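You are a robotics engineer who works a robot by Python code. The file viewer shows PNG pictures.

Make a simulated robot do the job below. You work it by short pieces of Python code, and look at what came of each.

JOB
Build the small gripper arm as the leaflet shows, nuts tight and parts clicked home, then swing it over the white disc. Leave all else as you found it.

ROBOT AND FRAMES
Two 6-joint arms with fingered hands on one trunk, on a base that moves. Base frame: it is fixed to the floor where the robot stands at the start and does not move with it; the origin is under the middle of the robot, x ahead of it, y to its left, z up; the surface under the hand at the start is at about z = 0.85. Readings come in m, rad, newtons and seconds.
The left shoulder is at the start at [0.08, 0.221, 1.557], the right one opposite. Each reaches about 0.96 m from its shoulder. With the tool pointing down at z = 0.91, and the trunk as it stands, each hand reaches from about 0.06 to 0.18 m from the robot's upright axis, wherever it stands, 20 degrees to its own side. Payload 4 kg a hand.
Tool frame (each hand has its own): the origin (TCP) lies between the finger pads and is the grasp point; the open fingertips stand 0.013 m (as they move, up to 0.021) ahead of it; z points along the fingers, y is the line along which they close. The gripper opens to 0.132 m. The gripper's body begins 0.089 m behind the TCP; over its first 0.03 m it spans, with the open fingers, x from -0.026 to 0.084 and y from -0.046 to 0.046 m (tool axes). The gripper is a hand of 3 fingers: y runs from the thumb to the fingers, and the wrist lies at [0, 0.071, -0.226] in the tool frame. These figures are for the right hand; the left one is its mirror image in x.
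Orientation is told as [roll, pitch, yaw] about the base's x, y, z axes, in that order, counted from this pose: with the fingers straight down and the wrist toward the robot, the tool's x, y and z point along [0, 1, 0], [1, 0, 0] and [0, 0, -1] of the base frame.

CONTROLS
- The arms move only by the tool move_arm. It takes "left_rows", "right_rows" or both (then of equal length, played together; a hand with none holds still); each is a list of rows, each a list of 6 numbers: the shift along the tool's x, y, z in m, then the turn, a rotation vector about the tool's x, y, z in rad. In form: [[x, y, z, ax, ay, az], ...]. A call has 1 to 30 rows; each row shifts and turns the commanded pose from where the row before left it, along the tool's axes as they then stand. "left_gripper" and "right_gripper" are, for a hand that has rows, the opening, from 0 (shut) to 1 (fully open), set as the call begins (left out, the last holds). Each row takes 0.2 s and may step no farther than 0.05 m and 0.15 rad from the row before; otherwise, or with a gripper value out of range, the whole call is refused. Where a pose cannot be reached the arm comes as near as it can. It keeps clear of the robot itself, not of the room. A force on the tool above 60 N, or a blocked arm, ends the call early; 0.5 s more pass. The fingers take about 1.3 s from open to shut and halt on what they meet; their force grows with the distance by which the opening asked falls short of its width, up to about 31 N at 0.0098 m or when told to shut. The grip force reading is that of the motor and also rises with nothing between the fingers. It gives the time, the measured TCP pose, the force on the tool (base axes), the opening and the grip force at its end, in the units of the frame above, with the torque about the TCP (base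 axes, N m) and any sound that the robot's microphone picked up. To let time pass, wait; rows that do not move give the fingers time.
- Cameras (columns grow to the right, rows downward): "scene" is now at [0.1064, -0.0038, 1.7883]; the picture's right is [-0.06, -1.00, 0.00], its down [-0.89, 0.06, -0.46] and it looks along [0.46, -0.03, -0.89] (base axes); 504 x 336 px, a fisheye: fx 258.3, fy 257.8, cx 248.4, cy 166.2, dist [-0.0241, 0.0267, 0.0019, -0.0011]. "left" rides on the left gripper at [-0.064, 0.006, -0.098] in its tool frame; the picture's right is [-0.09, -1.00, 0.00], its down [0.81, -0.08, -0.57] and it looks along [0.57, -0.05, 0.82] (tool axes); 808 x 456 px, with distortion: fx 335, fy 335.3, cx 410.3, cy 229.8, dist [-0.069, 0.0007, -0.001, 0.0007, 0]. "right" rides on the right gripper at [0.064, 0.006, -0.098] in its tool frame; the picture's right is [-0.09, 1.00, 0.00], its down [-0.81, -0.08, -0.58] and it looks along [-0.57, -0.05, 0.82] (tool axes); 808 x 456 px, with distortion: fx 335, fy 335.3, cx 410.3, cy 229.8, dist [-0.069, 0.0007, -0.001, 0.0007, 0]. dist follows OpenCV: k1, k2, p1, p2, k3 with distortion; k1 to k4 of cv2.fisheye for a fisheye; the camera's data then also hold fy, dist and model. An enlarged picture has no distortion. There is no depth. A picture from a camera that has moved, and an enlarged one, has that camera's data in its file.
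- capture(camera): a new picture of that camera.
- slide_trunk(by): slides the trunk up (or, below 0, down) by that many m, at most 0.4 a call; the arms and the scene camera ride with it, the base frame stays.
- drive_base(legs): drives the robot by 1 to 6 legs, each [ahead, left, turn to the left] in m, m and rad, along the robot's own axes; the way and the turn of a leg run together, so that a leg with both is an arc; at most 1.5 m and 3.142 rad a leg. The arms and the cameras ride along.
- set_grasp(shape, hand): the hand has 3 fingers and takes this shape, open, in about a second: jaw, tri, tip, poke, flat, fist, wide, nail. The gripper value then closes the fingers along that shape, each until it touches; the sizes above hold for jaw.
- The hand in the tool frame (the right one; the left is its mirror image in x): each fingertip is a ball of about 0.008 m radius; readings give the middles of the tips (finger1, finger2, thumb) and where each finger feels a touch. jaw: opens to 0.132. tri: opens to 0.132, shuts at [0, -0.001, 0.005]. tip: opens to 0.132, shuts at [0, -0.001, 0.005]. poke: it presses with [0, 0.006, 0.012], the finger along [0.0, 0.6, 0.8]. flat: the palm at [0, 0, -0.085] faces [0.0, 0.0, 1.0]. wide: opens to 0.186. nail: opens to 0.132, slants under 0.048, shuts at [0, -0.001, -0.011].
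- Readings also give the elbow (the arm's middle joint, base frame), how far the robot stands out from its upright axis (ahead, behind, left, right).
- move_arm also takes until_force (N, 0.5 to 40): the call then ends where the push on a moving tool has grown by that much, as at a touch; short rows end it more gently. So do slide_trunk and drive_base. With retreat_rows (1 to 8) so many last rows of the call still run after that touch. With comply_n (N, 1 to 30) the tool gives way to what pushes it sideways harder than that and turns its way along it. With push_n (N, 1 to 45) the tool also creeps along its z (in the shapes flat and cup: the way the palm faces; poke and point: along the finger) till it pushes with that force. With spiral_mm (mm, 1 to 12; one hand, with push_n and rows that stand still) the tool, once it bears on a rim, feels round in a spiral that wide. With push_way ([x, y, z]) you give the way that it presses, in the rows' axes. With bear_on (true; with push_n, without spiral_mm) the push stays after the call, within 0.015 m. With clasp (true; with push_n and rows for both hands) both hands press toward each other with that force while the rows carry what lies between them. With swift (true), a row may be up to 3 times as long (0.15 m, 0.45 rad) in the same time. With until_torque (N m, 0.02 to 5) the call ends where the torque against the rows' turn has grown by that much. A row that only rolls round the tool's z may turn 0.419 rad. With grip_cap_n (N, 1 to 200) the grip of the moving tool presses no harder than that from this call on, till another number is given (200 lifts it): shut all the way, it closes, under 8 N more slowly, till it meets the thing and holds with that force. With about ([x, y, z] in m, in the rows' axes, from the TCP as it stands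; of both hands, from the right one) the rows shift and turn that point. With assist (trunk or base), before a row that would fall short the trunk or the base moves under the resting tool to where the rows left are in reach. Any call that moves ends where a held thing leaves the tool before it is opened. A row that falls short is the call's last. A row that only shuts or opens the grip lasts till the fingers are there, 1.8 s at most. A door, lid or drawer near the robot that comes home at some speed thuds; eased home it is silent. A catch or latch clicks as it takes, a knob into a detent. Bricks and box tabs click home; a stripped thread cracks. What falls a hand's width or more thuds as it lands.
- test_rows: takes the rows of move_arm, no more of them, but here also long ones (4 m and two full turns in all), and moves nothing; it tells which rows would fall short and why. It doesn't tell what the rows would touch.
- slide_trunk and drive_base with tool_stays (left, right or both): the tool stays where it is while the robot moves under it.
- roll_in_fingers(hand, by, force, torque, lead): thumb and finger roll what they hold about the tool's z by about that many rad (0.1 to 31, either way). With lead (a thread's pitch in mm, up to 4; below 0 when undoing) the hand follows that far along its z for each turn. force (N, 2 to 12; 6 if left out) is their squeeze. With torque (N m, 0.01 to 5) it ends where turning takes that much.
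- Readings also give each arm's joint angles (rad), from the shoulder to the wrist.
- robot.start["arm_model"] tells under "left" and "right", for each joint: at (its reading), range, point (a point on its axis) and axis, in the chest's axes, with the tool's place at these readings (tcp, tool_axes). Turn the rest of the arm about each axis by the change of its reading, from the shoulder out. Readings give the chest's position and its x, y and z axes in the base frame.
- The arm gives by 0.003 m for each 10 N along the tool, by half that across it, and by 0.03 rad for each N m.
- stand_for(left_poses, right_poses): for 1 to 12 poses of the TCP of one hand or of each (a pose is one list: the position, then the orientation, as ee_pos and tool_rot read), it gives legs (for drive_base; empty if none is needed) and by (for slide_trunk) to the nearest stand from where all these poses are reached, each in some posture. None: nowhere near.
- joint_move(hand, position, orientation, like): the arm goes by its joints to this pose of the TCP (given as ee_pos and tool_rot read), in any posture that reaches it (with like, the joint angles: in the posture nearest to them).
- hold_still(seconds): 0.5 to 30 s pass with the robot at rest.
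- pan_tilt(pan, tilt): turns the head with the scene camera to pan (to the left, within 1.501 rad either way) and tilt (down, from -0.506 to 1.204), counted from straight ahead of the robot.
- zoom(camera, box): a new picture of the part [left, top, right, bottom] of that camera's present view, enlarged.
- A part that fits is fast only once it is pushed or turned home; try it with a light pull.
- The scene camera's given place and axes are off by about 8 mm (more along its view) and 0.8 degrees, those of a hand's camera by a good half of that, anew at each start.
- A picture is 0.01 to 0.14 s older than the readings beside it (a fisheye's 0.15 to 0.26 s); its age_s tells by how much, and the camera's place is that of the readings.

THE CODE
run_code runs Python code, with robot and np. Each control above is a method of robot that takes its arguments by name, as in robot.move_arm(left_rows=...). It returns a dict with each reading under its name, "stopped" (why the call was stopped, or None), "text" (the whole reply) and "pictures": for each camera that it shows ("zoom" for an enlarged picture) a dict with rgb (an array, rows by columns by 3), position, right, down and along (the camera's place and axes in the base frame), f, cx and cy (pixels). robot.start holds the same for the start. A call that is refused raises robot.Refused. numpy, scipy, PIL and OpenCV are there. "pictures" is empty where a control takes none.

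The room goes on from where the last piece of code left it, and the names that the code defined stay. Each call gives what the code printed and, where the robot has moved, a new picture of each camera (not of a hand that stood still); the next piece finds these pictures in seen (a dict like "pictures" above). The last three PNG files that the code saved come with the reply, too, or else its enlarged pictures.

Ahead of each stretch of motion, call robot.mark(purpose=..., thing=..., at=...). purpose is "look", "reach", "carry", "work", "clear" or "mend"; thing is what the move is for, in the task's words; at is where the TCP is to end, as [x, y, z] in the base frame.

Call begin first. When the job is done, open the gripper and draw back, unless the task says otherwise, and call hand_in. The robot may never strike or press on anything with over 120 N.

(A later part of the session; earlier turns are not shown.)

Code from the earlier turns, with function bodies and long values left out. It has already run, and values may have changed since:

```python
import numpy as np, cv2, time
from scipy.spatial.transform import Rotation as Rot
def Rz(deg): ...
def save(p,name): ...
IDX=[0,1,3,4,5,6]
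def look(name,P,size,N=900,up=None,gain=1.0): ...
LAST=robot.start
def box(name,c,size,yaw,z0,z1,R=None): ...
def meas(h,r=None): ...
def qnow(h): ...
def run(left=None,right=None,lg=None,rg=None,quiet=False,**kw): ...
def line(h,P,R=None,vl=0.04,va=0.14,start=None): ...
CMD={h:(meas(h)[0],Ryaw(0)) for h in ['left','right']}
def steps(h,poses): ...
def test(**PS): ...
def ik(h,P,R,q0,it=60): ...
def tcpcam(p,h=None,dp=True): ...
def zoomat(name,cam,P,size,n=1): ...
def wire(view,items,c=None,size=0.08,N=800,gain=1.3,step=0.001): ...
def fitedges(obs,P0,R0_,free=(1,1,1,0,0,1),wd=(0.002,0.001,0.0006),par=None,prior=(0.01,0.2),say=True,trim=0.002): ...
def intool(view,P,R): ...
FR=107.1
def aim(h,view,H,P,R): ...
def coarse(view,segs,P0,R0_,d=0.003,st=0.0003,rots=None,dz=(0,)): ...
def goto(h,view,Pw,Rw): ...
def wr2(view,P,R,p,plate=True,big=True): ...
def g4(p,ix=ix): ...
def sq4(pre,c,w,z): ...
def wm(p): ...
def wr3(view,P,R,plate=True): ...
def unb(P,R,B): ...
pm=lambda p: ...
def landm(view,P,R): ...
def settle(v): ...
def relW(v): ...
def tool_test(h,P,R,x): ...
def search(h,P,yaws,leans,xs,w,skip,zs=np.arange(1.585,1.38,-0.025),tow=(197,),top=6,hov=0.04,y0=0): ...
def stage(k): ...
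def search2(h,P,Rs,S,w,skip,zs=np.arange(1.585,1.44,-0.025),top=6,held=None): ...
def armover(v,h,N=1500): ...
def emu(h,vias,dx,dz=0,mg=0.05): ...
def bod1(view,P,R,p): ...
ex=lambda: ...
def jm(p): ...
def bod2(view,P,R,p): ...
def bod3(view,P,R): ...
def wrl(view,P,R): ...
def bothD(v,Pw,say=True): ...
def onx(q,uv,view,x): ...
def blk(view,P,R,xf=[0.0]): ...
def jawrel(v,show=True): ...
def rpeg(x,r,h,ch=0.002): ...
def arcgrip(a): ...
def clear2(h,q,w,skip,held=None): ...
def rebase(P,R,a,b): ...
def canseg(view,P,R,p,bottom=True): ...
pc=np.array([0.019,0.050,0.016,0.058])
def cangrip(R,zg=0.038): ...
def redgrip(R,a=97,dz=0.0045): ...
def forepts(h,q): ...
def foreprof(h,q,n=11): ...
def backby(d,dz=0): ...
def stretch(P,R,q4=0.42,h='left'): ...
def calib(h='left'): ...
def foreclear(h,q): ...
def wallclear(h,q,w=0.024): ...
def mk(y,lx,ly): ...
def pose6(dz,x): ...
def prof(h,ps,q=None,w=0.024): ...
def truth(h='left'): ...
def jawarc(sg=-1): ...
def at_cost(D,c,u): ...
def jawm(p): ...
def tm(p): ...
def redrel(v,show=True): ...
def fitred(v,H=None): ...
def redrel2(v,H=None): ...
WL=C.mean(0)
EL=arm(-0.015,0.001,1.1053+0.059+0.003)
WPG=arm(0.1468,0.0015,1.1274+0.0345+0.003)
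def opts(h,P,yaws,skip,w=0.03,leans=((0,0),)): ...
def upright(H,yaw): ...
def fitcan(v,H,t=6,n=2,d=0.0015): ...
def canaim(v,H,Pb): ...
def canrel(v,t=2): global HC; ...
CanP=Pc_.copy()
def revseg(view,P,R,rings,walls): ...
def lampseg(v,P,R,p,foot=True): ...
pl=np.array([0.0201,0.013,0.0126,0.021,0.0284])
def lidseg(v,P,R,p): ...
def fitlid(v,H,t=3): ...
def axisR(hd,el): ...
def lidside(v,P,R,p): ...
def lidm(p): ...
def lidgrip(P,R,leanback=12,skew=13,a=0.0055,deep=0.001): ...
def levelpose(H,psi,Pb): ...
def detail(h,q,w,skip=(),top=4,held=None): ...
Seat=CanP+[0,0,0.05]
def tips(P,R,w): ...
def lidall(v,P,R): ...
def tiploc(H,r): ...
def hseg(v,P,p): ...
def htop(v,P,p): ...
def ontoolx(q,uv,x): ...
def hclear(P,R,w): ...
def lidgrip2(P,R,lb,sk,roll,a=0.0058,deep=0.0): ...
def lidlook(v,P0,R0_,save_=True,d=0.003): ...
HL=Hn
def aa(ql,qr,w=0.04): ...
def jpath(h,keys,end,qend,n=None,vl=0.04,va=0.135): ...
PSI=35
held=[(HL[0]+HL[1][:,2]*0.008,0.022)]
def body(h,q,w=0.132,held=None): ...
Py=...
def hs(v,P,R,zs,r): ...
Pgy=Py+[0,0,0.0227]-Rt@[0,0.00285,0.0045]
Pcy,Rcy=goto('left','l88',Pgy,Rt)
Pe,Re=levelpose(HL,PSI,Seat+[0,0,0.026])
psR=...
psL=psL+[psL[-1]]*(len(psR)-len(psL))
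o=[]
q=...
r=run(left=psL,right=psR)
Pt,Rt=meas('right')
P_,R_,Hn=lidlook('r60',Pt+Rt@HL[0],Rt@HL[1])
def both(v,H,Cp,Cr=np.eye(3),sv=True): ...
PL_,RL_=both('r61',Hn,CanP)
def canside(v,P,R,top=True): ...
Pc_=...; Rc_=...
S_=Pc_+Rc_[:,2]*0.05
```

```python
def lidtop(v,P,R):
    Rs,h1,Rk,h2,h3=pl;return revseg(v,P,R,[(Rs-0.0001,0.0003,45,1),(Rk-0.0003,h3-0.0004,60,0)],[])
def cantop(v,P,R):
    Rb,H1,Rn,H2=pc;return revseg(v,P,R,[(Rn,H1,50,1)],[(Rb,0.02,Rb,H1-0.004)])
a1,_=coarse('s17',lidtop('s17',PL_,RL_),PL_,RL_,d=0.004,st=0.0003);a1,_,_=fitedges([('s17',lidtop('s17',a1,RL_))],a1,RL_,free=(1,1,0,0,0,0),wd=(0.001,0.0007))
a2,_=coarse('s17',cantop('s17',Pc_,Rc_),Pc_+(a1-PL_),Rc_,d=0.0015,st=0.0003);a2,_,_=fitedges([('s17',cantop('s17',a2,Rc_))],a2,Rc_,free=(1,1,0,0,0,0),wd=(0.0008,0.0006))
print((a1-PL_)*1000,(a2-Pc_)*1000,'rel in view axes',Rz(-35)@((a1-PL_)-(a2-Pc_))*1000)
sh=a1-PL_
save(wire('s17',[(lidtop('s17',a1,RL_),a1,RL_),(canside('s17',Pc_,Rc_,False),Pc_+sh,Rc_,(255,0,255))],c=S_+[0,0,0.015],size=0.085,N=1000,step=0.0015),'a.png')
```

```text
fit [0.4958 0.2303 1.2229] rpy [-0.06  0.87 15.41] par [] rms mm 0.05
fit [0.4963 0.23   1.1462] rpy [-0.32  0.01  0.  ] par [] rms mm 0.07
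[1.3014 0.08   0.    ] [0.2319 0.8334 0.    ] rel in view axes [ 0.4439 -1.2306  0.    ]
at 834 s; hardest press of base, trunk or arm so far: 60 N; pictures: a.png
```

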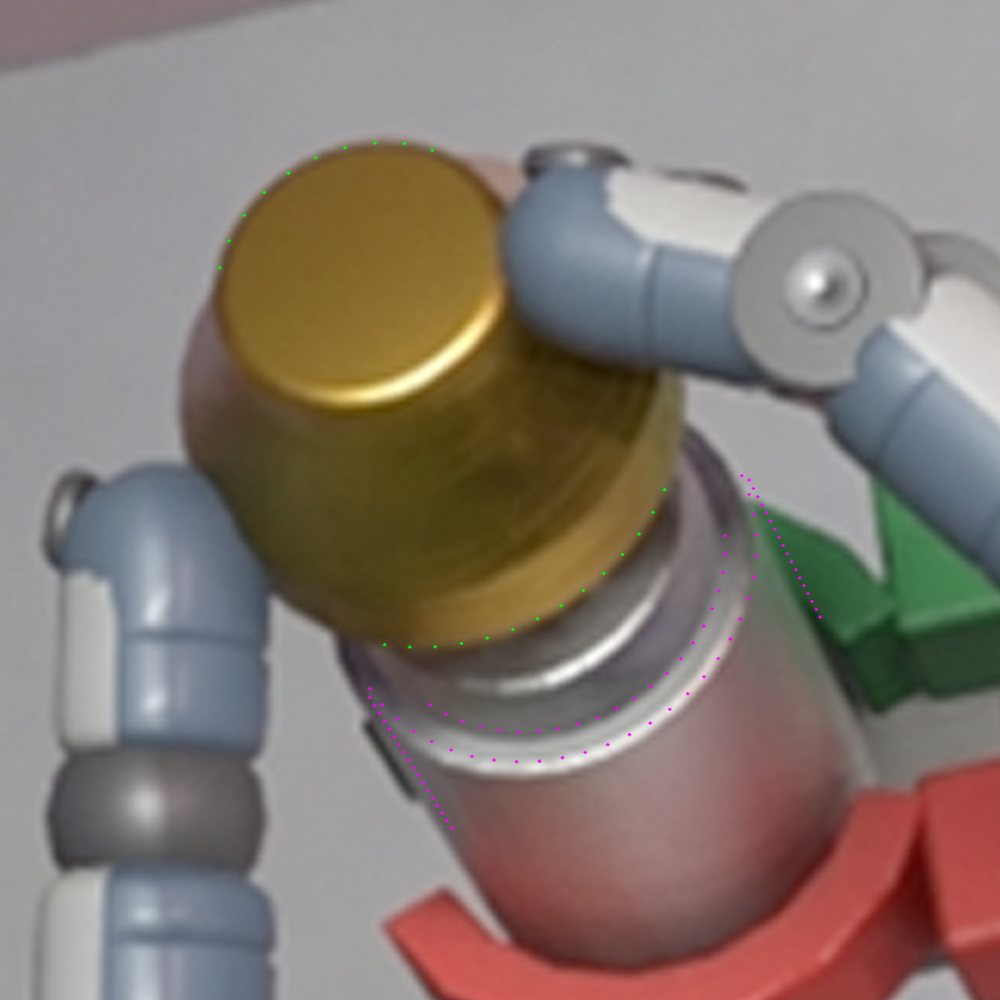

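```python
def alignR(R,a):
    v=np.cross(R[:,2],a);return Rot.from_rotvec(v).as_matrix()@R
HL=intool('r61',PL_,RL_)
Pc_t,Rc_t=aim('right','r61',HL,S_+Rc_[:,2]*0.0105-Rz(35)@[0.0002,0,0],alignR(RL_,Rc_[:,2]))
r=run(right=line('right',Pc_t,Rc_t,vl=0.005),until_force=3)
PL_,RL_=both('r62',HL,Pc_)
for k in range(3):Pc_,Rc_,_=fitedges([('r62',canside('r62',Pc_,Rc_,False))],Pc_,Rc_,free=(1,1,1,1,1,0),wd=(0.0015,0.0008,0.0004),say=k==2)
S_=Pc_+Rc_[:,2]*0.05;print('seat',S_,'can axis',Rc_[:,2],'lid',PL_,RL_[:,2],'diff view axes',Rz(-35)@(S_-PL_)*1000)
save(wire('r62',[(lidall('r62',PL_,RL_),PL_,RL_),(canside('r62',Pc_,Rc_,False),Pc_,Rc_)],c=S_+[0,0,0.005],size=0.085,N=1000),'a.png')
zoomat('s18','scene',Seat+[0,0,0.02],0.12)
a1,_=coarse('s18',lidtop('s18',PL_,RL_),PL_,RL_,d=0.004,st=0.0003);a1,_,_=fitedges([('s18',lidtop('s18',a1,RL_))],a1,RL_,free=(1,1,0,0,0,0),wd=(0.001,0.0007))
save(wire('s18',[(lidtop('s18',a1,RL_),a1,RL_),(canside('s18',Pc_,Rc_,False),Pc_+a1-PL_,Rc_,(255,0,255))],c=S_+[0,0,0.005],size=0.085,N=1000,step=0.0015),'b.png')
```

```text
t=835.3 stopped: None {'right_touch': [[0.0106, 0.0148, 0.0064], [-0.0114, 0.0193, 0.0058], [0.0001, -0.0186, 0.0038]], "right joints allow a turn about the tool's z of": [0.698, 0.0], 'hardest press of base, trunk or arm so far': '60 N', 'stops so far': 1}
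  right [0.4884 0.2265 1.216 ] [105.14  -7.56 -57.12] err mm [-2.7 -0.2 -0.1] F [0.2, 0.6, -1.1] M [-0.02, 0.05, -0.03] w 0.0329 grip 10.0 q [-0.94 -0.18  1.74  2.03 -0.29 -0.72] chest z 1.5846
fit [0.4943 0.2292 1.2063] rpy [-0.11  0.03 14.69] par [] rms mm 0.04
fit [0.4934 0.2287 1.1463] rpy [-0.76  1.6  -0.01] par [] rms mm 0.06
seat [0.4948 0.2293 1.1963] can axis [0.0279 0.0133 0.9995] lid [0.4943 0.2292 1.2063] [-0.     0.002  1.   ] diff view axes [ 0.4906 -0.2197 -9.9825]
fit [0.4971 0.2303 1.2063] rpy [-0.11  0.03 14.69] par [] rms mm 0.05
at 835 s; hardest press of base, trunk or arm so far: 60 N; pictures: scene, right, a.png, b.png
```

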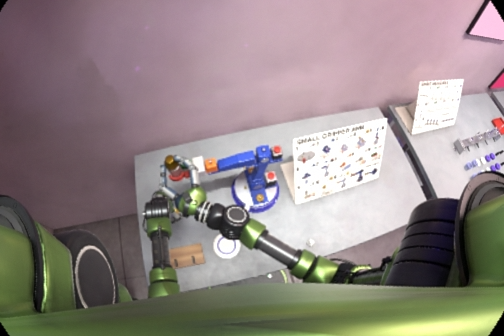

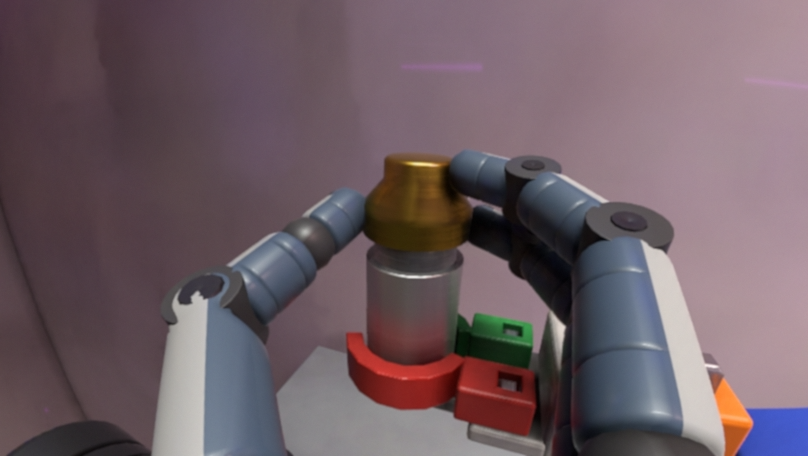

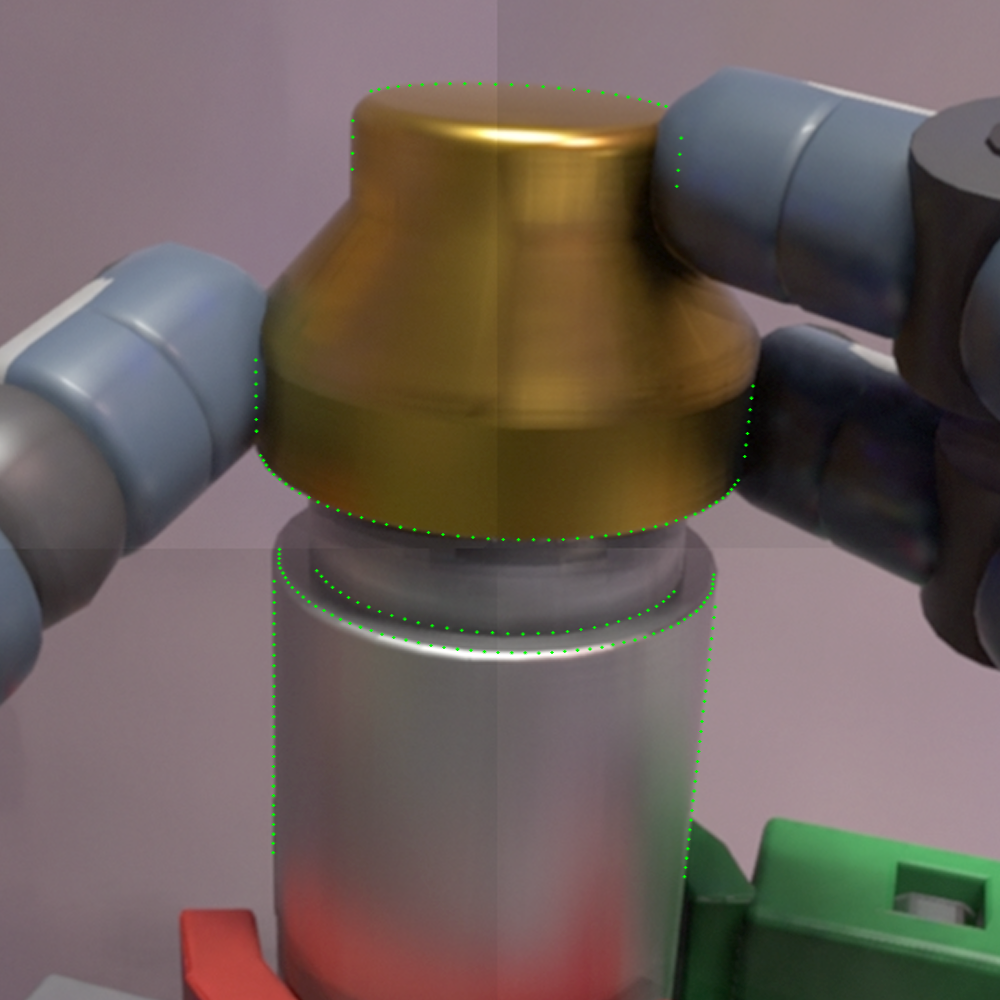

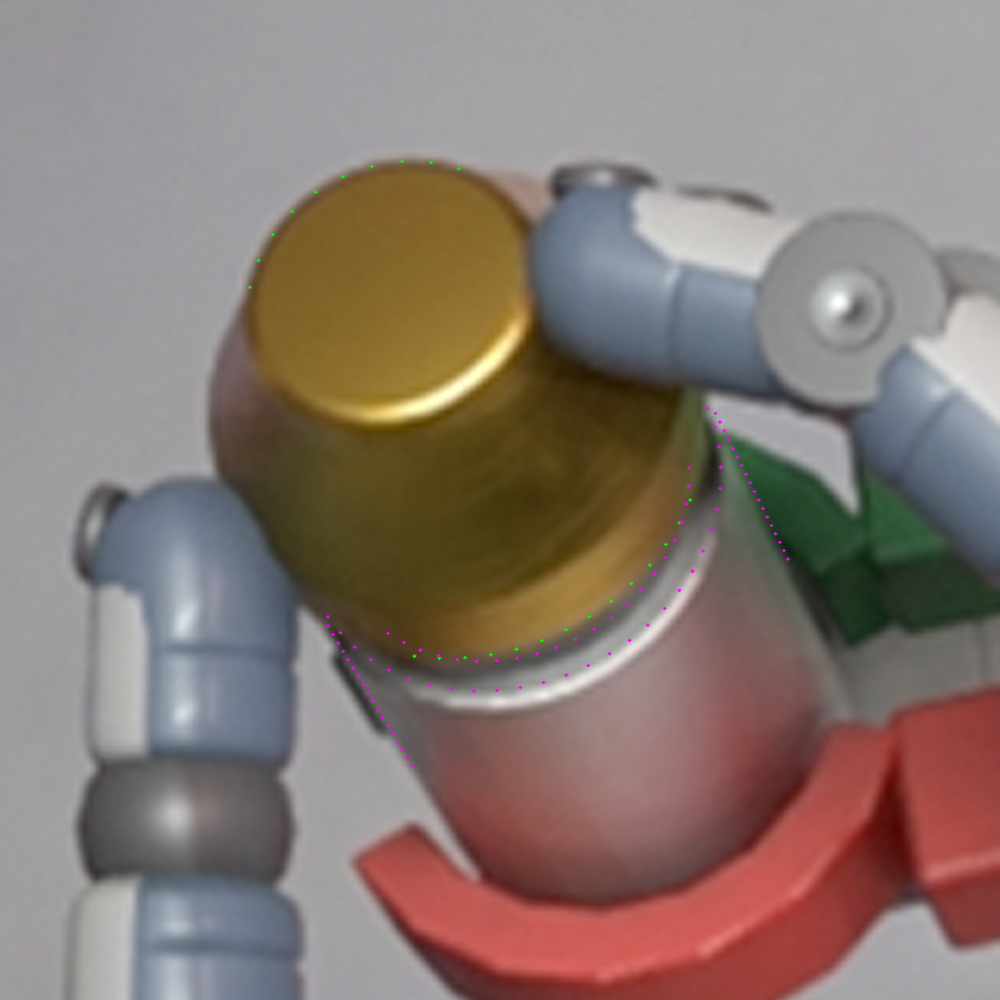

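```python
robot.mark(purpose='work',thing='gold lid',at=[float(x) for x in CMD['right'][0]-[0,0,0.01]])
HL=intool('r62',PL_,RL_)
P0_,R0c=CMD['right'];d=Rz(35)@[-0.0003,-0.0001,0]
ps=[(P0_+d*min(1,(i+1)/2)+[0,0,-0.0012*(i+1)],R0c) for i in range(10)]
r=run(right=ps,until_force=3);print(r.get('heard'))
PL_,RL_=both('r63',HL,Pc_)
Rc_=alignR(np.eye(3),np.array([0,0.005,1]));Pc_=S_-Rc_[:,2]*0.05
for k in range(3):Pc_,Rc_,_=fitedges([('r63',canside('r63',Pc_,Rc_,False)[:14]+canside('r63',Pc_,Rc_,False)[-2:])],Pc_,Rc_,free=(1,1,1,0,0,0),wd=(0.001,0.0006,0.0004),say=k==2)
S2=Pc_+Rc_[:,2]*0.05;print('seat',S2,'lid',PL_,RL_[:,2],'diff view axes',Rz(-35)@(S2-PL_)*1000)
save(wire('r63',[(lidall('r63',PL_,RL_),PL_,RL_),(canside('r63',Pc_,Rc_,False),Pc_,Rc_)],c=S_+[0,0,0.005],size=0.085,N=1000),'a.png')
```

```text
t=838.1 stopped: stopped in row 10 (right hand): the force on the tool changed by as much as was asked; the commanded pose now lies on the row's line, as far along as the tool got {'right_touch': [[0.0108, 0.0143, 0.0065], [-0.0114, 0.0195, 0.0063], [0.0001, -0.0192, 0.004]], "right joints allow a turn about the tool's z of": [0.698, 0.0], 'hardest press of base, trunk or arm so far': '60 N', 'stops so far': 1, 'stopped in row 10 (right hand)': "the force on the tool changed by as much as was asked; the commanded pose now lies on the row's line, as far along as the tool got"}
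  right [0.4898 0.2256 1.207 ] [105.2   -7.73 -57.12] err mm [-1.1 -0.8  2.9] F [-1.0, 0.3, 2.5] M [0.0, -0.01, 0.0] w 0.0326 grip 9.8 q [-0.94 -0.18  1.71  2.1  -0.3  -0.8 ] chest z 1.5846
None
fit [0.4964 0.2294 1.1971] rpy [-0.63 -2.36 18.39] par [] rms mm 0.03
fit [0.4964 0.2297 1.1462] rpy [-0.29  0.    0.  ] par [] rms mm 0.04
seat [0.4964 0.23   1.1962] lid [0.4964 0.2294 1.1971] [-0.0425 -0.0025  0.9991] diff view axes [ 0.2564  0.4972 -0.9319]
at 838 s; hardest press of base, trunk or arm so far: 60 N; pictures: scene, right, a.png
```

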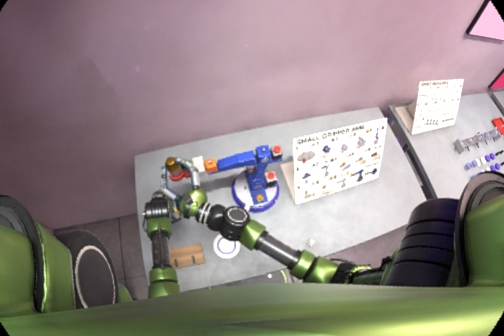

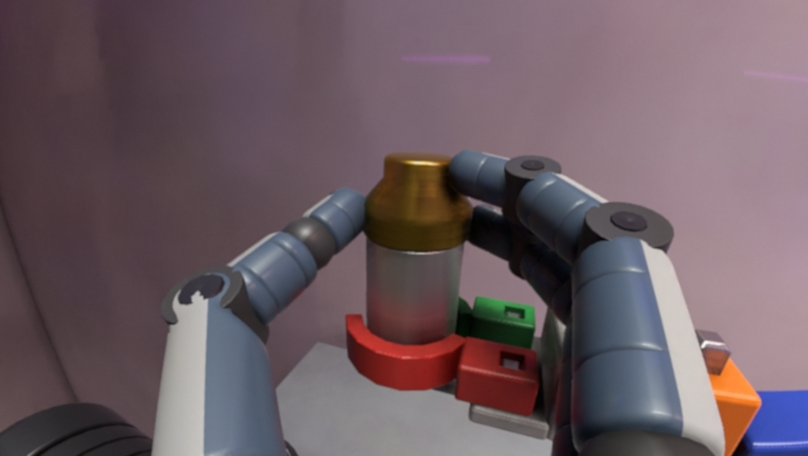

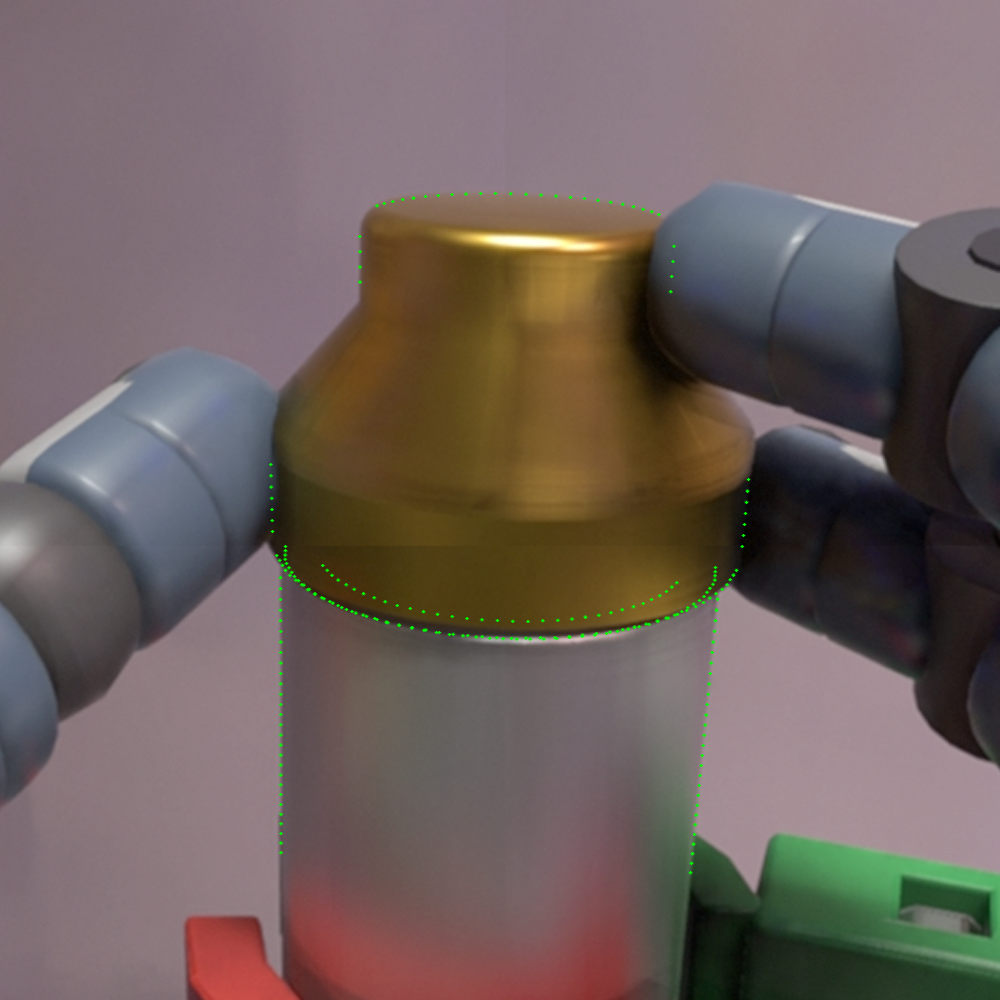

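```python
P0_,R0c=CMD['right'];CMD['right']=(np.r_[P0_[:2],1.2062],R0c);P0_=CMD['right'][0]
r=run(right=[(P0_+[0,0,-0.0008*(i+1)],R0c) for i in range(5)],until_force=6);print(r.get('heard'),r['right_fingertips'])
```

```text
t=840.0 stopped: stopped in row 5 (right hand): the force on the tool changed by as much as was asked; the commanded pose now lies on the row's line, as far along as the tool got {'right_touch': [[0.0101, 0.0143, 0.0056], [-0.0109, 0.0196, 0.0052], [0.0003, -0.0186, 0.0039]], "right joints allow a turn about the tool's z of": [0.698, 0.0], 'hardest press of base, trunk or arm so far': '60 N', 'stops so far': 1, 'stopped in row 5 (right hand)': "the force on the tool changed by as much as was asked; the commanded pose now lies on the row's line, as far along as the tool got"}
  right [0.4888 0.2265 1.2063] [105.42  -7.62 -57.01] err mm [-2.1  0.1  4.1] F [0.6, -1.0, 3.5] M [-0.01, -0.02, -0.06] w 0.0322 grip 9.4 q [-0.94 -0.18  1.7   2.14 -0.3  -0.83] chest z 1.5857
None [[0.0119, 0.0199, 0.0052], [-0.0127, 0.0252, 0.005], [-0.0004, -0.0252, 0.0036]]
at 840 s; hardest press of base, trunk or arm so far: 60 N; pictures: scene
```

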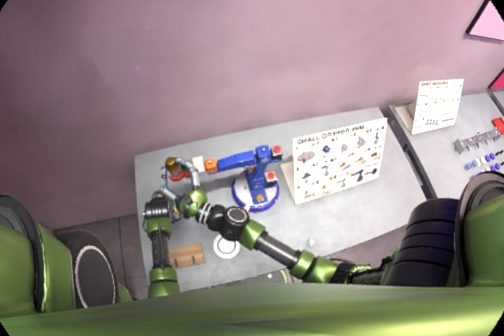

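```python
zoomat('r64','right',S2+[0,0,0.005],0.06,n=1);settle('r64')
zoomat('s19','scene',S2+[0,0,0.01],0.08)
PL_,RL_=tcpcam('r64')[0]+tcpcam('r64')[1]@HL[0],tcpcam('r64')[1]@HL[1]
for k in range(3):PL_,RL_,_=fitedges([('r64',lidall('r64',PL_,RL_))],PL_,RL_,free=(1,1,1,1,1,1),wd=(0.001,0.0006,0.0004),say=k==2)
print(intool('r64',PL_,RL_)[0],RL_[:,2],tcpcam('r64')[0])
save(look('r64',S2+[0,0,0.005],0.06,1100,up=(0,0,1),gain=1.5),'a.png');save(look('s19',S2+[0,0,0.0],0.14,900,gain=1.2),'b.png')
print(LAST['text'][:1500])
```

```text
fit [0.4956 0.2304 1.1973] rpy [-0.74 -2.6  15.07] par [] rms mm 0.03
[-0.0106  0.0002  0.005 ] [-0.0471  0.0007  0.9989] [0.4884 0.2274 1.2061]
clock: 840.0
left_ee_pos: [0.4517, 0.3028, 0.8764]
left_tool_rot: [0.11, 0.01, -2.563]
left_ft_force: [0.1, 0.6, -0.1]
left_moment: [0.03, 0.0, 0.0]
left_width: 0.0389
left_finger_force: 0.2
left_shape: jaw
left_fingertips: [[-0.0121, 0.0285, 0.0057], [0.0119, 0.0276, 0.0066], [-0.0005, -0.0285, 0.0043]]
left_joint angles: [0.19, -0.314, 0.0, 1.651, -0.171, -0.635, -2.719]
left_elbow: [0.0687, 0.1882, 1.2159]
right_ee_pos: [0.4888, 0.2265, 1.2063]
right_tool_rot: [1.84, -0.133, -0.995]
right_ft_force: [0.6, -1.0, 3.5]
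right_moment: [-0.01, -0.02, -0.06]
right_width: 0.0322
right_finger_force: 9.4
right_shape: tip
right_fingertips: [[0.0119, 0.0199, 0.0052], [-0.0127, 0.0252, 0.005], [-0.0004, -0.0252, 0.0036]]
right_touch: [[0.0101, 0.0143, 0.0056], [-0.0109, 0.0196, 0.0052], [0.0003, -0.0186, 0.0039]]
right_joint angles: [-0.941, -0.176, 0.0, 1.702, 2.136, -0.305, -0.833]
right_elbow: [0.1734, -0.2504, 1.2108]
right joints allow a turn about the tool's z of: [0.698, 0.0]
trunk travel left (down, up): [-0.838, 0.002]
robot x, y, heading: [0.0913, -0.0141, 0.104]
stands out: [0.46, 0.29, 0.37, 0.321]
chest position: [0.0882, -0.0156, 1.5857]
chest axes: [[0.9943, 0.1069, -0.0008], [-0.1069, 0.9943, -0.0001], [0.0008, 0.0002, 1.0]]
head pan, tilt: [-0.063, 1.091]
hardest press of base, trunk or arm so far: 60 N
stops so far: 1
stopped in row 5 (right hand): the force on the tool changed by as much as was asked; the commanded pose now lies on the row's line, as far along as the
at 840 s; hardest press of base, trunk or arm so far: 60 N; pictures: a.png, b.png
```

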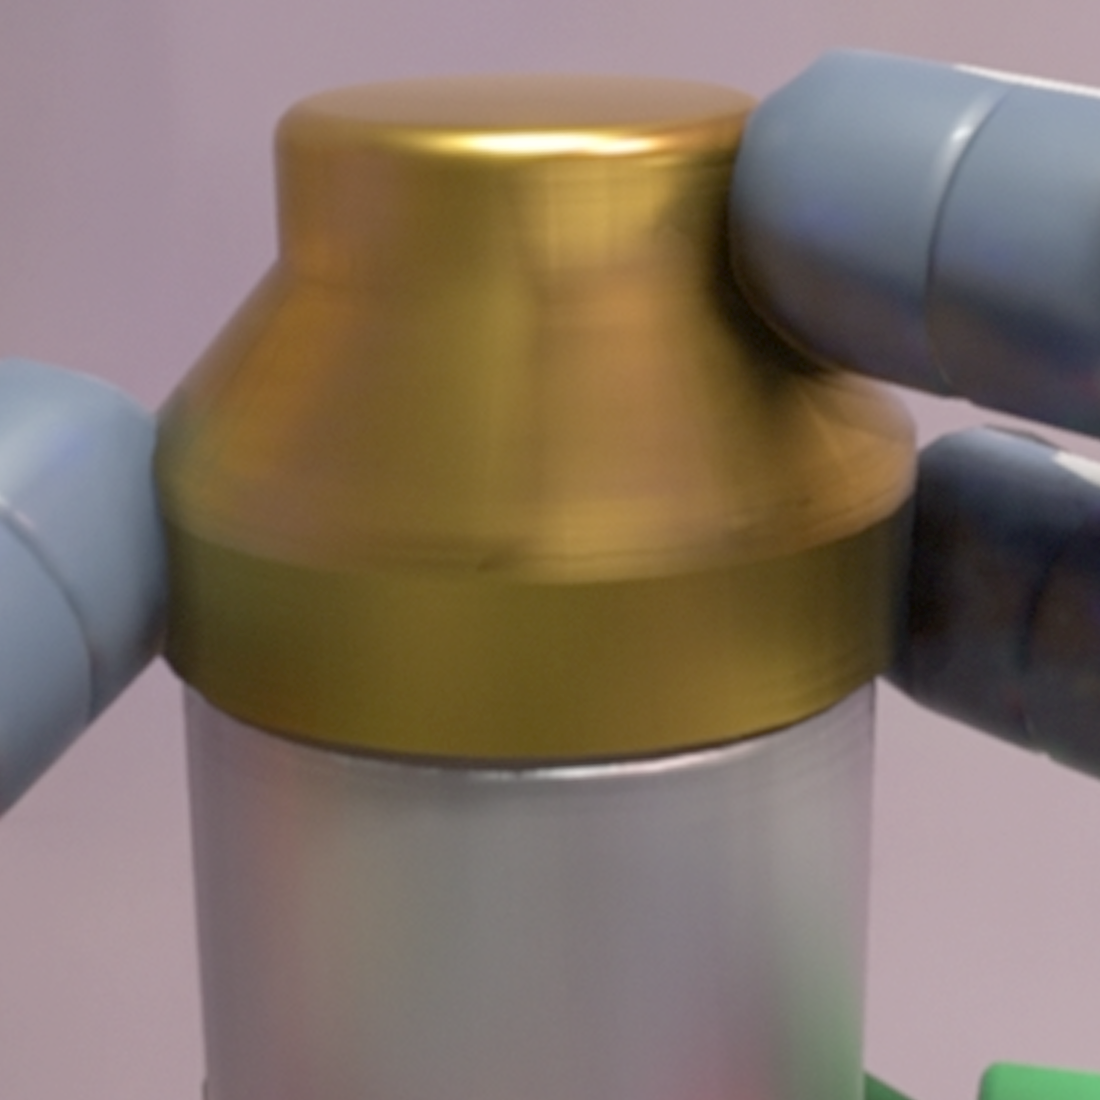

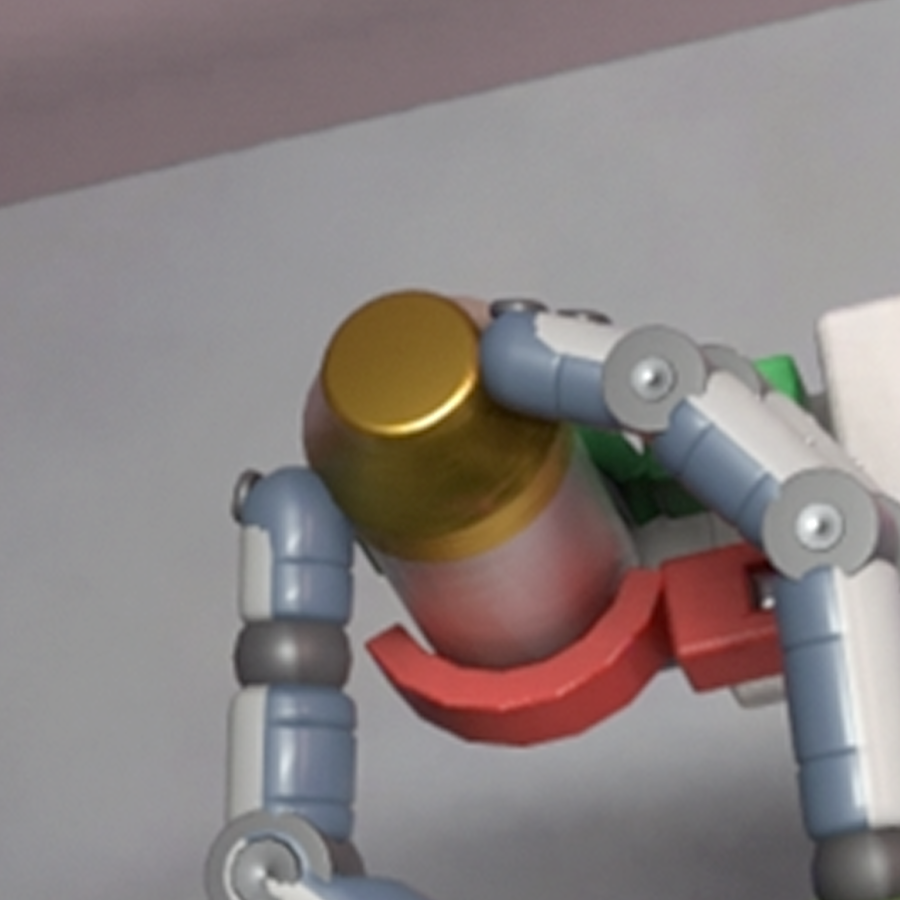

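```python
P0_,R0c=CMD['right'];CMD['right']=(np.r_[P0_[:2],1.2052],R0c);P0_=CMD['right'][0]
r=run(right=[(P0_+[0,0,-0.0007*(i+1)],R0c) for i in range(7)],until_force=11,grip_cap_n=13);print(r.get('heard'),r['right_fingertips'])
zoomat('r65','right',S2+[0,0,0.005],0.06,n=1);settle('r65')
save(look('r65',S2+[0,0,0.005],0.06,1100,up=(0,0,1),gain=1.5),'a.png')
```

```text
t=841.7 stopped: None {'right_touch': [[0.0102, 0.0151, 0.0064], [-0.0112, 0.0187, 0.0063], [0.0, -0.0193, 0.0033]], "right joints allow a turn about the tool's z of": [0.698, 0.0], 'hardest press of base, trunk or arm so far': '60 N', 'stops so far': 1}
  right [0.4885 0.2262 1.2054] [105.83  -7.56 -57.18] err mm [-2.4 -0.2  5.1] F [-0.1, 0.1, 8.7] M [0.03, -0.08, 0.01] w 0.0313 grip 12.8 q [-0.94 -0.18  1.69  2.16 -0.32 -0.86] chest z 1.5854
None [[0.0119, 0.0199, 0.0052], [-0.0127, 0.0252, 0.005], [-0.0004, -0.0252, 0.0036]]
at 842 s; hardest press of base, trunk or arm so far: 60 N; pictures: scene, a.png
```

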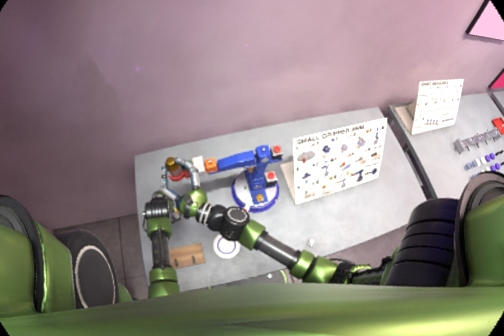

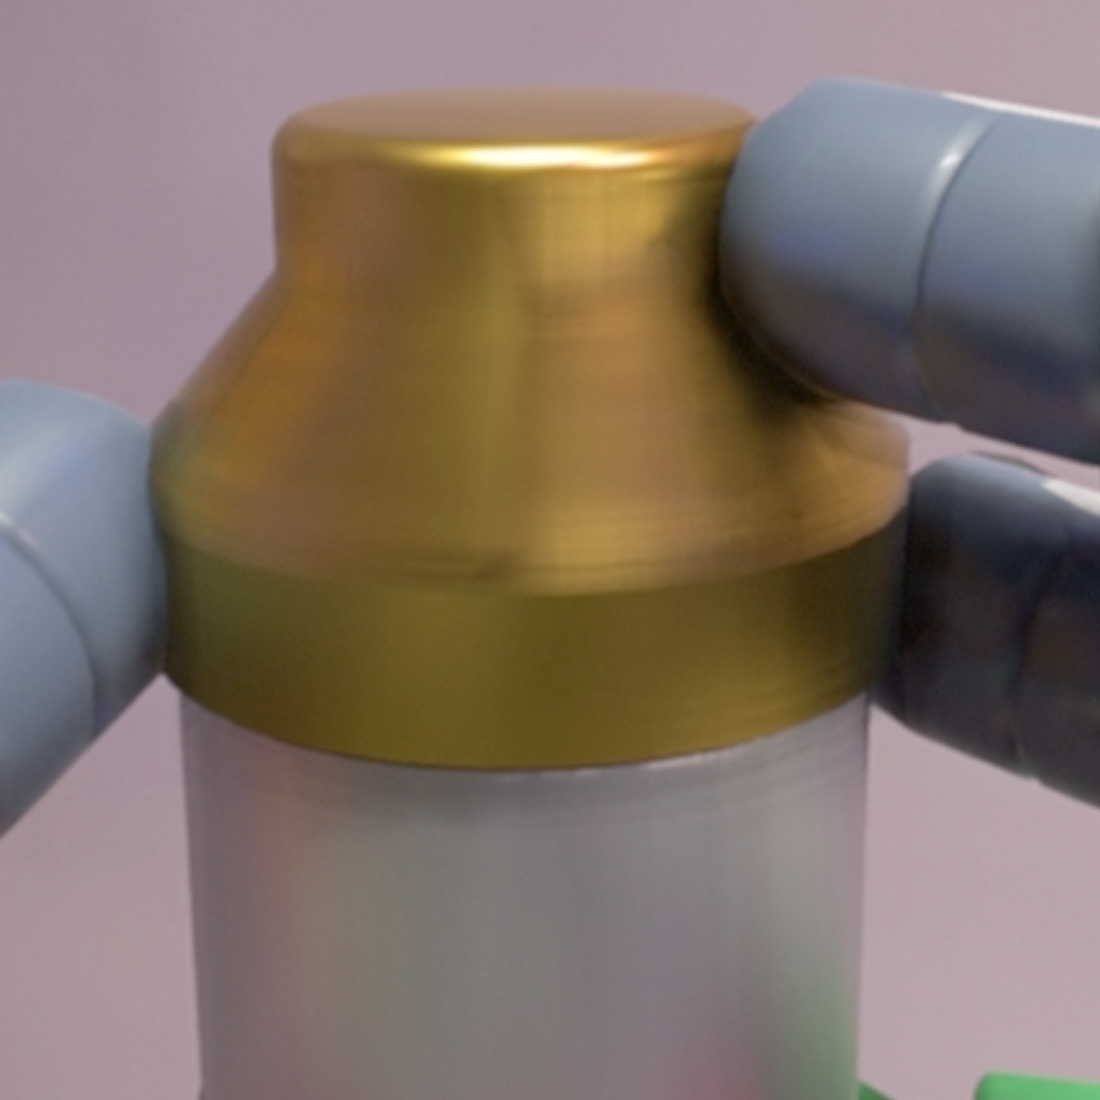

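```python
P0_,R0c=CMD['right']
r=run(right=[(P0_+[0,0,-0.0009*(i+1)],R0c) for i in range(4)],until_force=9);print(r.get('heard'),r['right_fingertips'])
zoomat('r66','right',S2+[0,0,0.005],0.06,n=1);settle('r66')
save(look('r66',S2+[0,0,0.005],0.06,1100,up=(0,0,1),gain=1.5),'a.png')
```

```text
t=842.8 stopped: None {'right_touch': [[0.009, 0.0151, 0.0061], [-0.0108, 0.0194, 0.0059], [-0.0005, -0.0177, 0.0038]], "right joints allow a turn about the tool's z of": [0.698, -0.175], 'heard': 'snap', 'hardest press of base, trunk or arm so far': '60 N', 'stops so far': 1}
  right [0.4877 0.2272 1.2038] [105.94  -7.56 -57.18] err mm [-3.2  0.8  7.1] F [-0.6, -1.6, 12.5] M [0.02, -0.05, -0.06] w 0.0312 grip 13.5 q [-0.94 -0.17  1.68  2.18 -0.32 -0.89] chest z 1.5867
snap [[0.0119, 0.0199, 0.0052], [-0.0127, 0.0252, 0.005], [-0.0004, -0.0252, 0.0036]]
at 843 s; hardest press of base, trunk or arm so far: 60 N; pictures: scene, a.png
```

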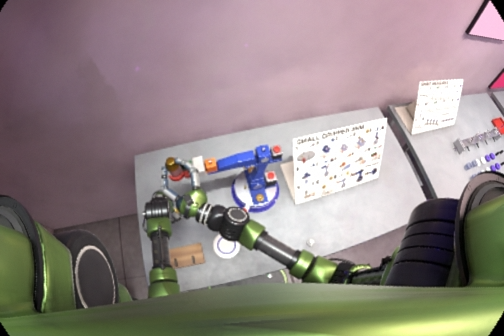

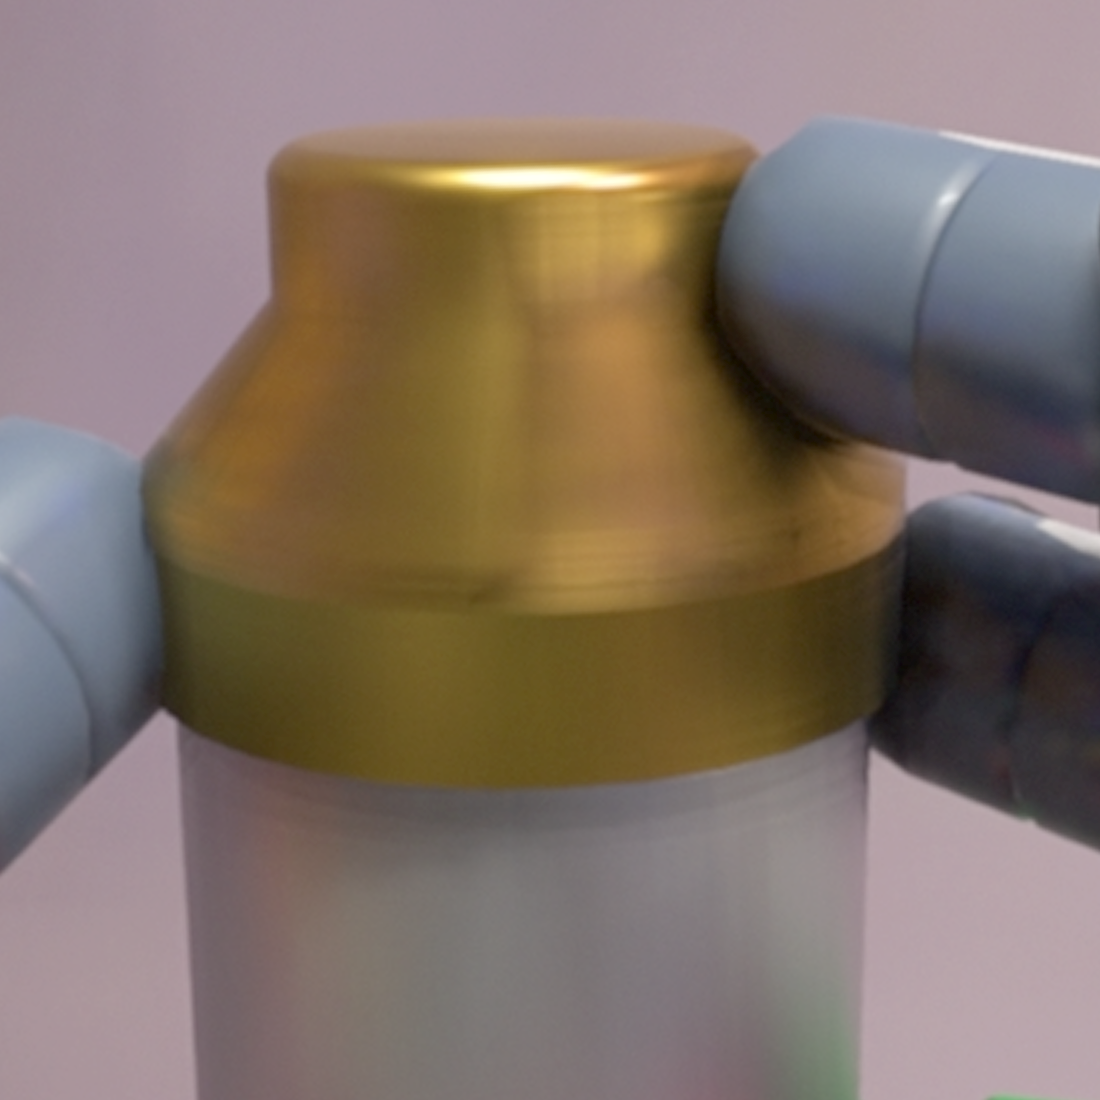

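```python
P0_,R0c=CMD['right']
r=run(right=line('right',P0_+[0,0,0.0125],vl=0.004)+[(P0_+[0,0,0.0125],R0c)]*2);print(r.get('heard'),r.get('right_mean force'))
zoomat('r67','right',S2+[0,0,0.005],0.06,n=1);settle('r67')
save(look('r67',S2+[0,0,0.005],0.06,800,up=(0,0,1),gain=1.5),'a.png')
```

```text
t=844.3 stopped: None {'left_mean force': [0.2, -0.43, -0.41], 'right_mean force': [-1.47, -1.49, -2.97], 'right_touch': [[0.0113, 0.0149, 0.0061], [-0.0109, 0.0188, 0.0049], [-0.0002, -0.0192, 0.0045]], "right joints allow a turn about the tool's z of": [0.698, 0.0], 'hardest press of base, trunk or arm so far': '60 N', 'stops so far': 1}
  right [0.4901 0.225  1.2075] [105.2   -7.73 -57.07] err mm [-0.8 -1.4 -1.7] F [-1.1, -1.1, -4.4] M [0.01, -0.01, 0.02] w 0.0312 grip 13.2 q [-0.94 -0.18  1.71  2.11 -0.3  -0.8 ] chest z 1.5851
None [-1.47, -1.49, -2.97]
at 844 s; hardest press of base, trunk or arm so far: 60 N; pictures: scene, right, a.png
```

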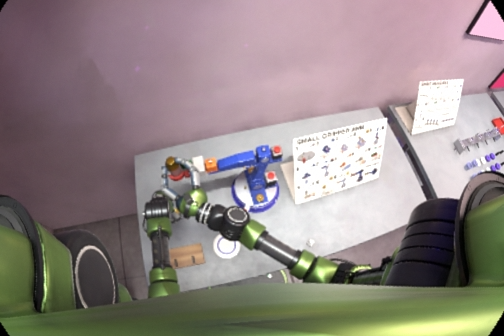

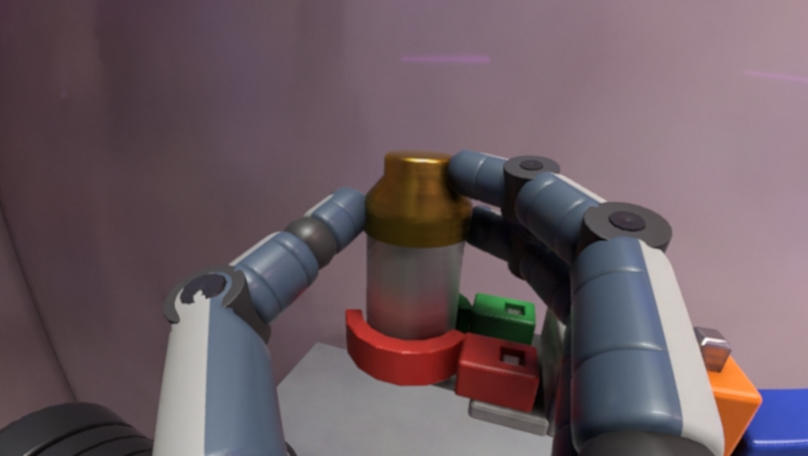

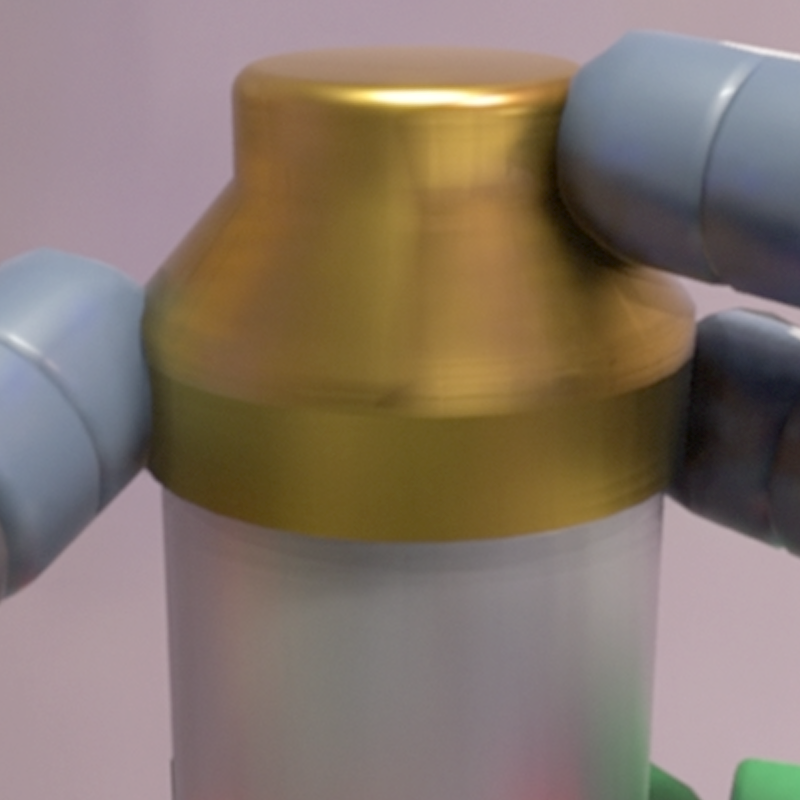

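```python
box('m_lid',S2,(0.041,0.041),FR,1.196,1.2255)
print('pick');opts('right',np.r_[WL,0.879],[6,84,96,108,174,186,198],('white','table'),w=0.04)
print('place');opts('right',WPG+[0,0,0.028],[50,62,74,140,152,164,230,242],(),w=0.012)
print('yellow place');opts('left',EL+[0,0,0.028],[-129,-120,-39,-30],(),w=0.012,leans=((0,0),(6,148)))
```

```text
pick
Traceback (most recent call last):
  File "code404", line 2, in <module>
    print('pick');opts('right',np.r_[WL,0.879],[6,84,96,108,174,186,198],('white','table'),w=0.04)
                  ~~~~^^^^^^^^^^^^^^^^^^^^^^^^^^^^^^^^^^^^^^^^^^^^^^^^^^^^^^^^^^^^^^^^^^^^^^^^^^^^
  File "code340", line 10, in opts
    R=lean(Ryaw(y),l,t);q,m=solve(h,P,y,R);q2,m2=solve(h,P+[0,0,0.03],y,R);print(' ',h[0],y,l,t,round(float(m),2),round(float(m2),2),q[IDX].round(2),clear2(h,q,w,skip))
                            ~~~~~^^^^^^^^^
  File "code26", line 19, in solve
    q,ok,m=ik(h,np.array(P,float),R,q0)
           ~~^^^^^^^^^^^^^^^^^^^^^^^^^^
ValueError: operands could not be broadcast together with shapes (4,) (3,)
at 844 s; hardest press of base, trunk or arm so far: 60 N; pictures: none, as the robot has not moved
```

```python
print(WL,WPG,EL)
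print('pick');opts('right',np.r_[WL[:2],0.879],[6,84,96,108,174,186,198],('white','table'),w=0.04)
print('place');opts('right',WPG+[0,0,0.028],[50,62,74,140,152,164,230,242],(),w=0.012)
print('yellow place');opts('left',EL+[0,0,0.028],[-129,-120,-39,-30],(),w=0.012,leans=((0,0),(6,148)))
```

```text
[ 0.3584 -0.2353  0.862 ] [0.5267 0.1263 1.1649] [ 0.5748 -0.0282  1.1673]
pick
  r 6 0 0 -0.03 -0.12 [ 0.11 -0.33  1.67 -0.08 -2.04 -0.12] {}
  r 84 0 0 0.38 0.31 [-0.23 -0.46  1.76 -0.62 -1.63 -1.06] {}
  r 96 0 0 0.49 0.43 [-0.26 -0.5   1.78 -0.67 -1.52 -1.19] {}
  r 108 0 0 0.62 0.56 [-0.27 -0.53  1.8  -0.71 -1.38 -1.32] {}
  r 174 0 0 0.04 0.03 [ 0.12 -0.67  1.86 -0.13 -0.49 -2.96] {}
  r 186 0 0 0.36 0.32 [ 0.27 -0.67  1.86  0.34 -0.53  2.64] {}
  r 198 0 0 0.5 0.46 [ 0.4  -0.66  1.85  0.61 -0.69  2.16] {}
place
  r 50 0 0 -0.74 -0.81 [-0.71  0.58  1.47 -0.09 -2.75 -0.13] {'model': 0.006}
  r 62 0 0 -0.71 -0.77 [-0.74  0.58  1.48 -0.37 -2.71 -0.53] {'model': 0.006}
  r 74 0 0 -0.64 -0.7 [-0.76  0.56  1.5  -0.59 -2.65 -0.86] {'model': 0.006}
  r 140 0 0 -0.06 -0.11 [-0.85  0.41  1.76 -0.81 -2.07 -1.93] {'model': 0.005}
  r 152 0 0 0.05 -0.01 [-0.84  0.38  1.81 -0.76 -1.96 -2.08] {'model': 0.005}
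  r 164 0 0 0.15 0.09 [-0.84  0.34  1.86 -0.68 -1.86 -2.23] {'model': 0.004}
  r 230 0 0 -0.08 -0.09 [-0.69  0.25  2.01  0.05 -1.56  3.08] {'model': 0.004}
  r 242 0 0 0.11 0.09 [-0.66  0.25  2.    0.2  -1.58  2.9 ] {'model': 0.004}
yellow place
  l -129 0 0 0.0 -0.05 [-0.76  0.41  1.76 -0.78 -2.01 -2.01] {'model': 0.005}
  l -129 6 148 0.06 0.0 [-0.76  0.35  1.85 -0.77 -1.95 -1.95] {'model': 0.005}
  l -120 0 0 -0.08 -0.13 [-0.76  0.44  1.72 -0.82 -2.09 -1.89] {'model': 0.005}
  l -120 6 148 -0.03 -0.08 [-0.76  0.38  1.81 -0.8  -2.04 -1.84] {'model': 0.005}
  l -39 0 0 -0.72 -0.79 [-0.64  0.6   1.44 -0.24 -2.73 -0.34] {'model': 0.006}
  l -39 6 148 -0.68 -0.75 [-0.63  0.55  1.56 -0.21 -2.68 -0.31] {'model': 0.004}
  l -30 0 0 -0.74 -0.8 [-0.62  0.6   1.44 -0.02 -2.74 -0.03] {'model': 0.005}
  l -30 6 148 -0.69 -0.76 [-0.61  0.55  1.55 -0.01 -2.7  -0.03] {'model': 0.004}
at 844 s; hardest press of base, trunk or arm so far: 60 N; pictures: none, as the robot has not moved
```

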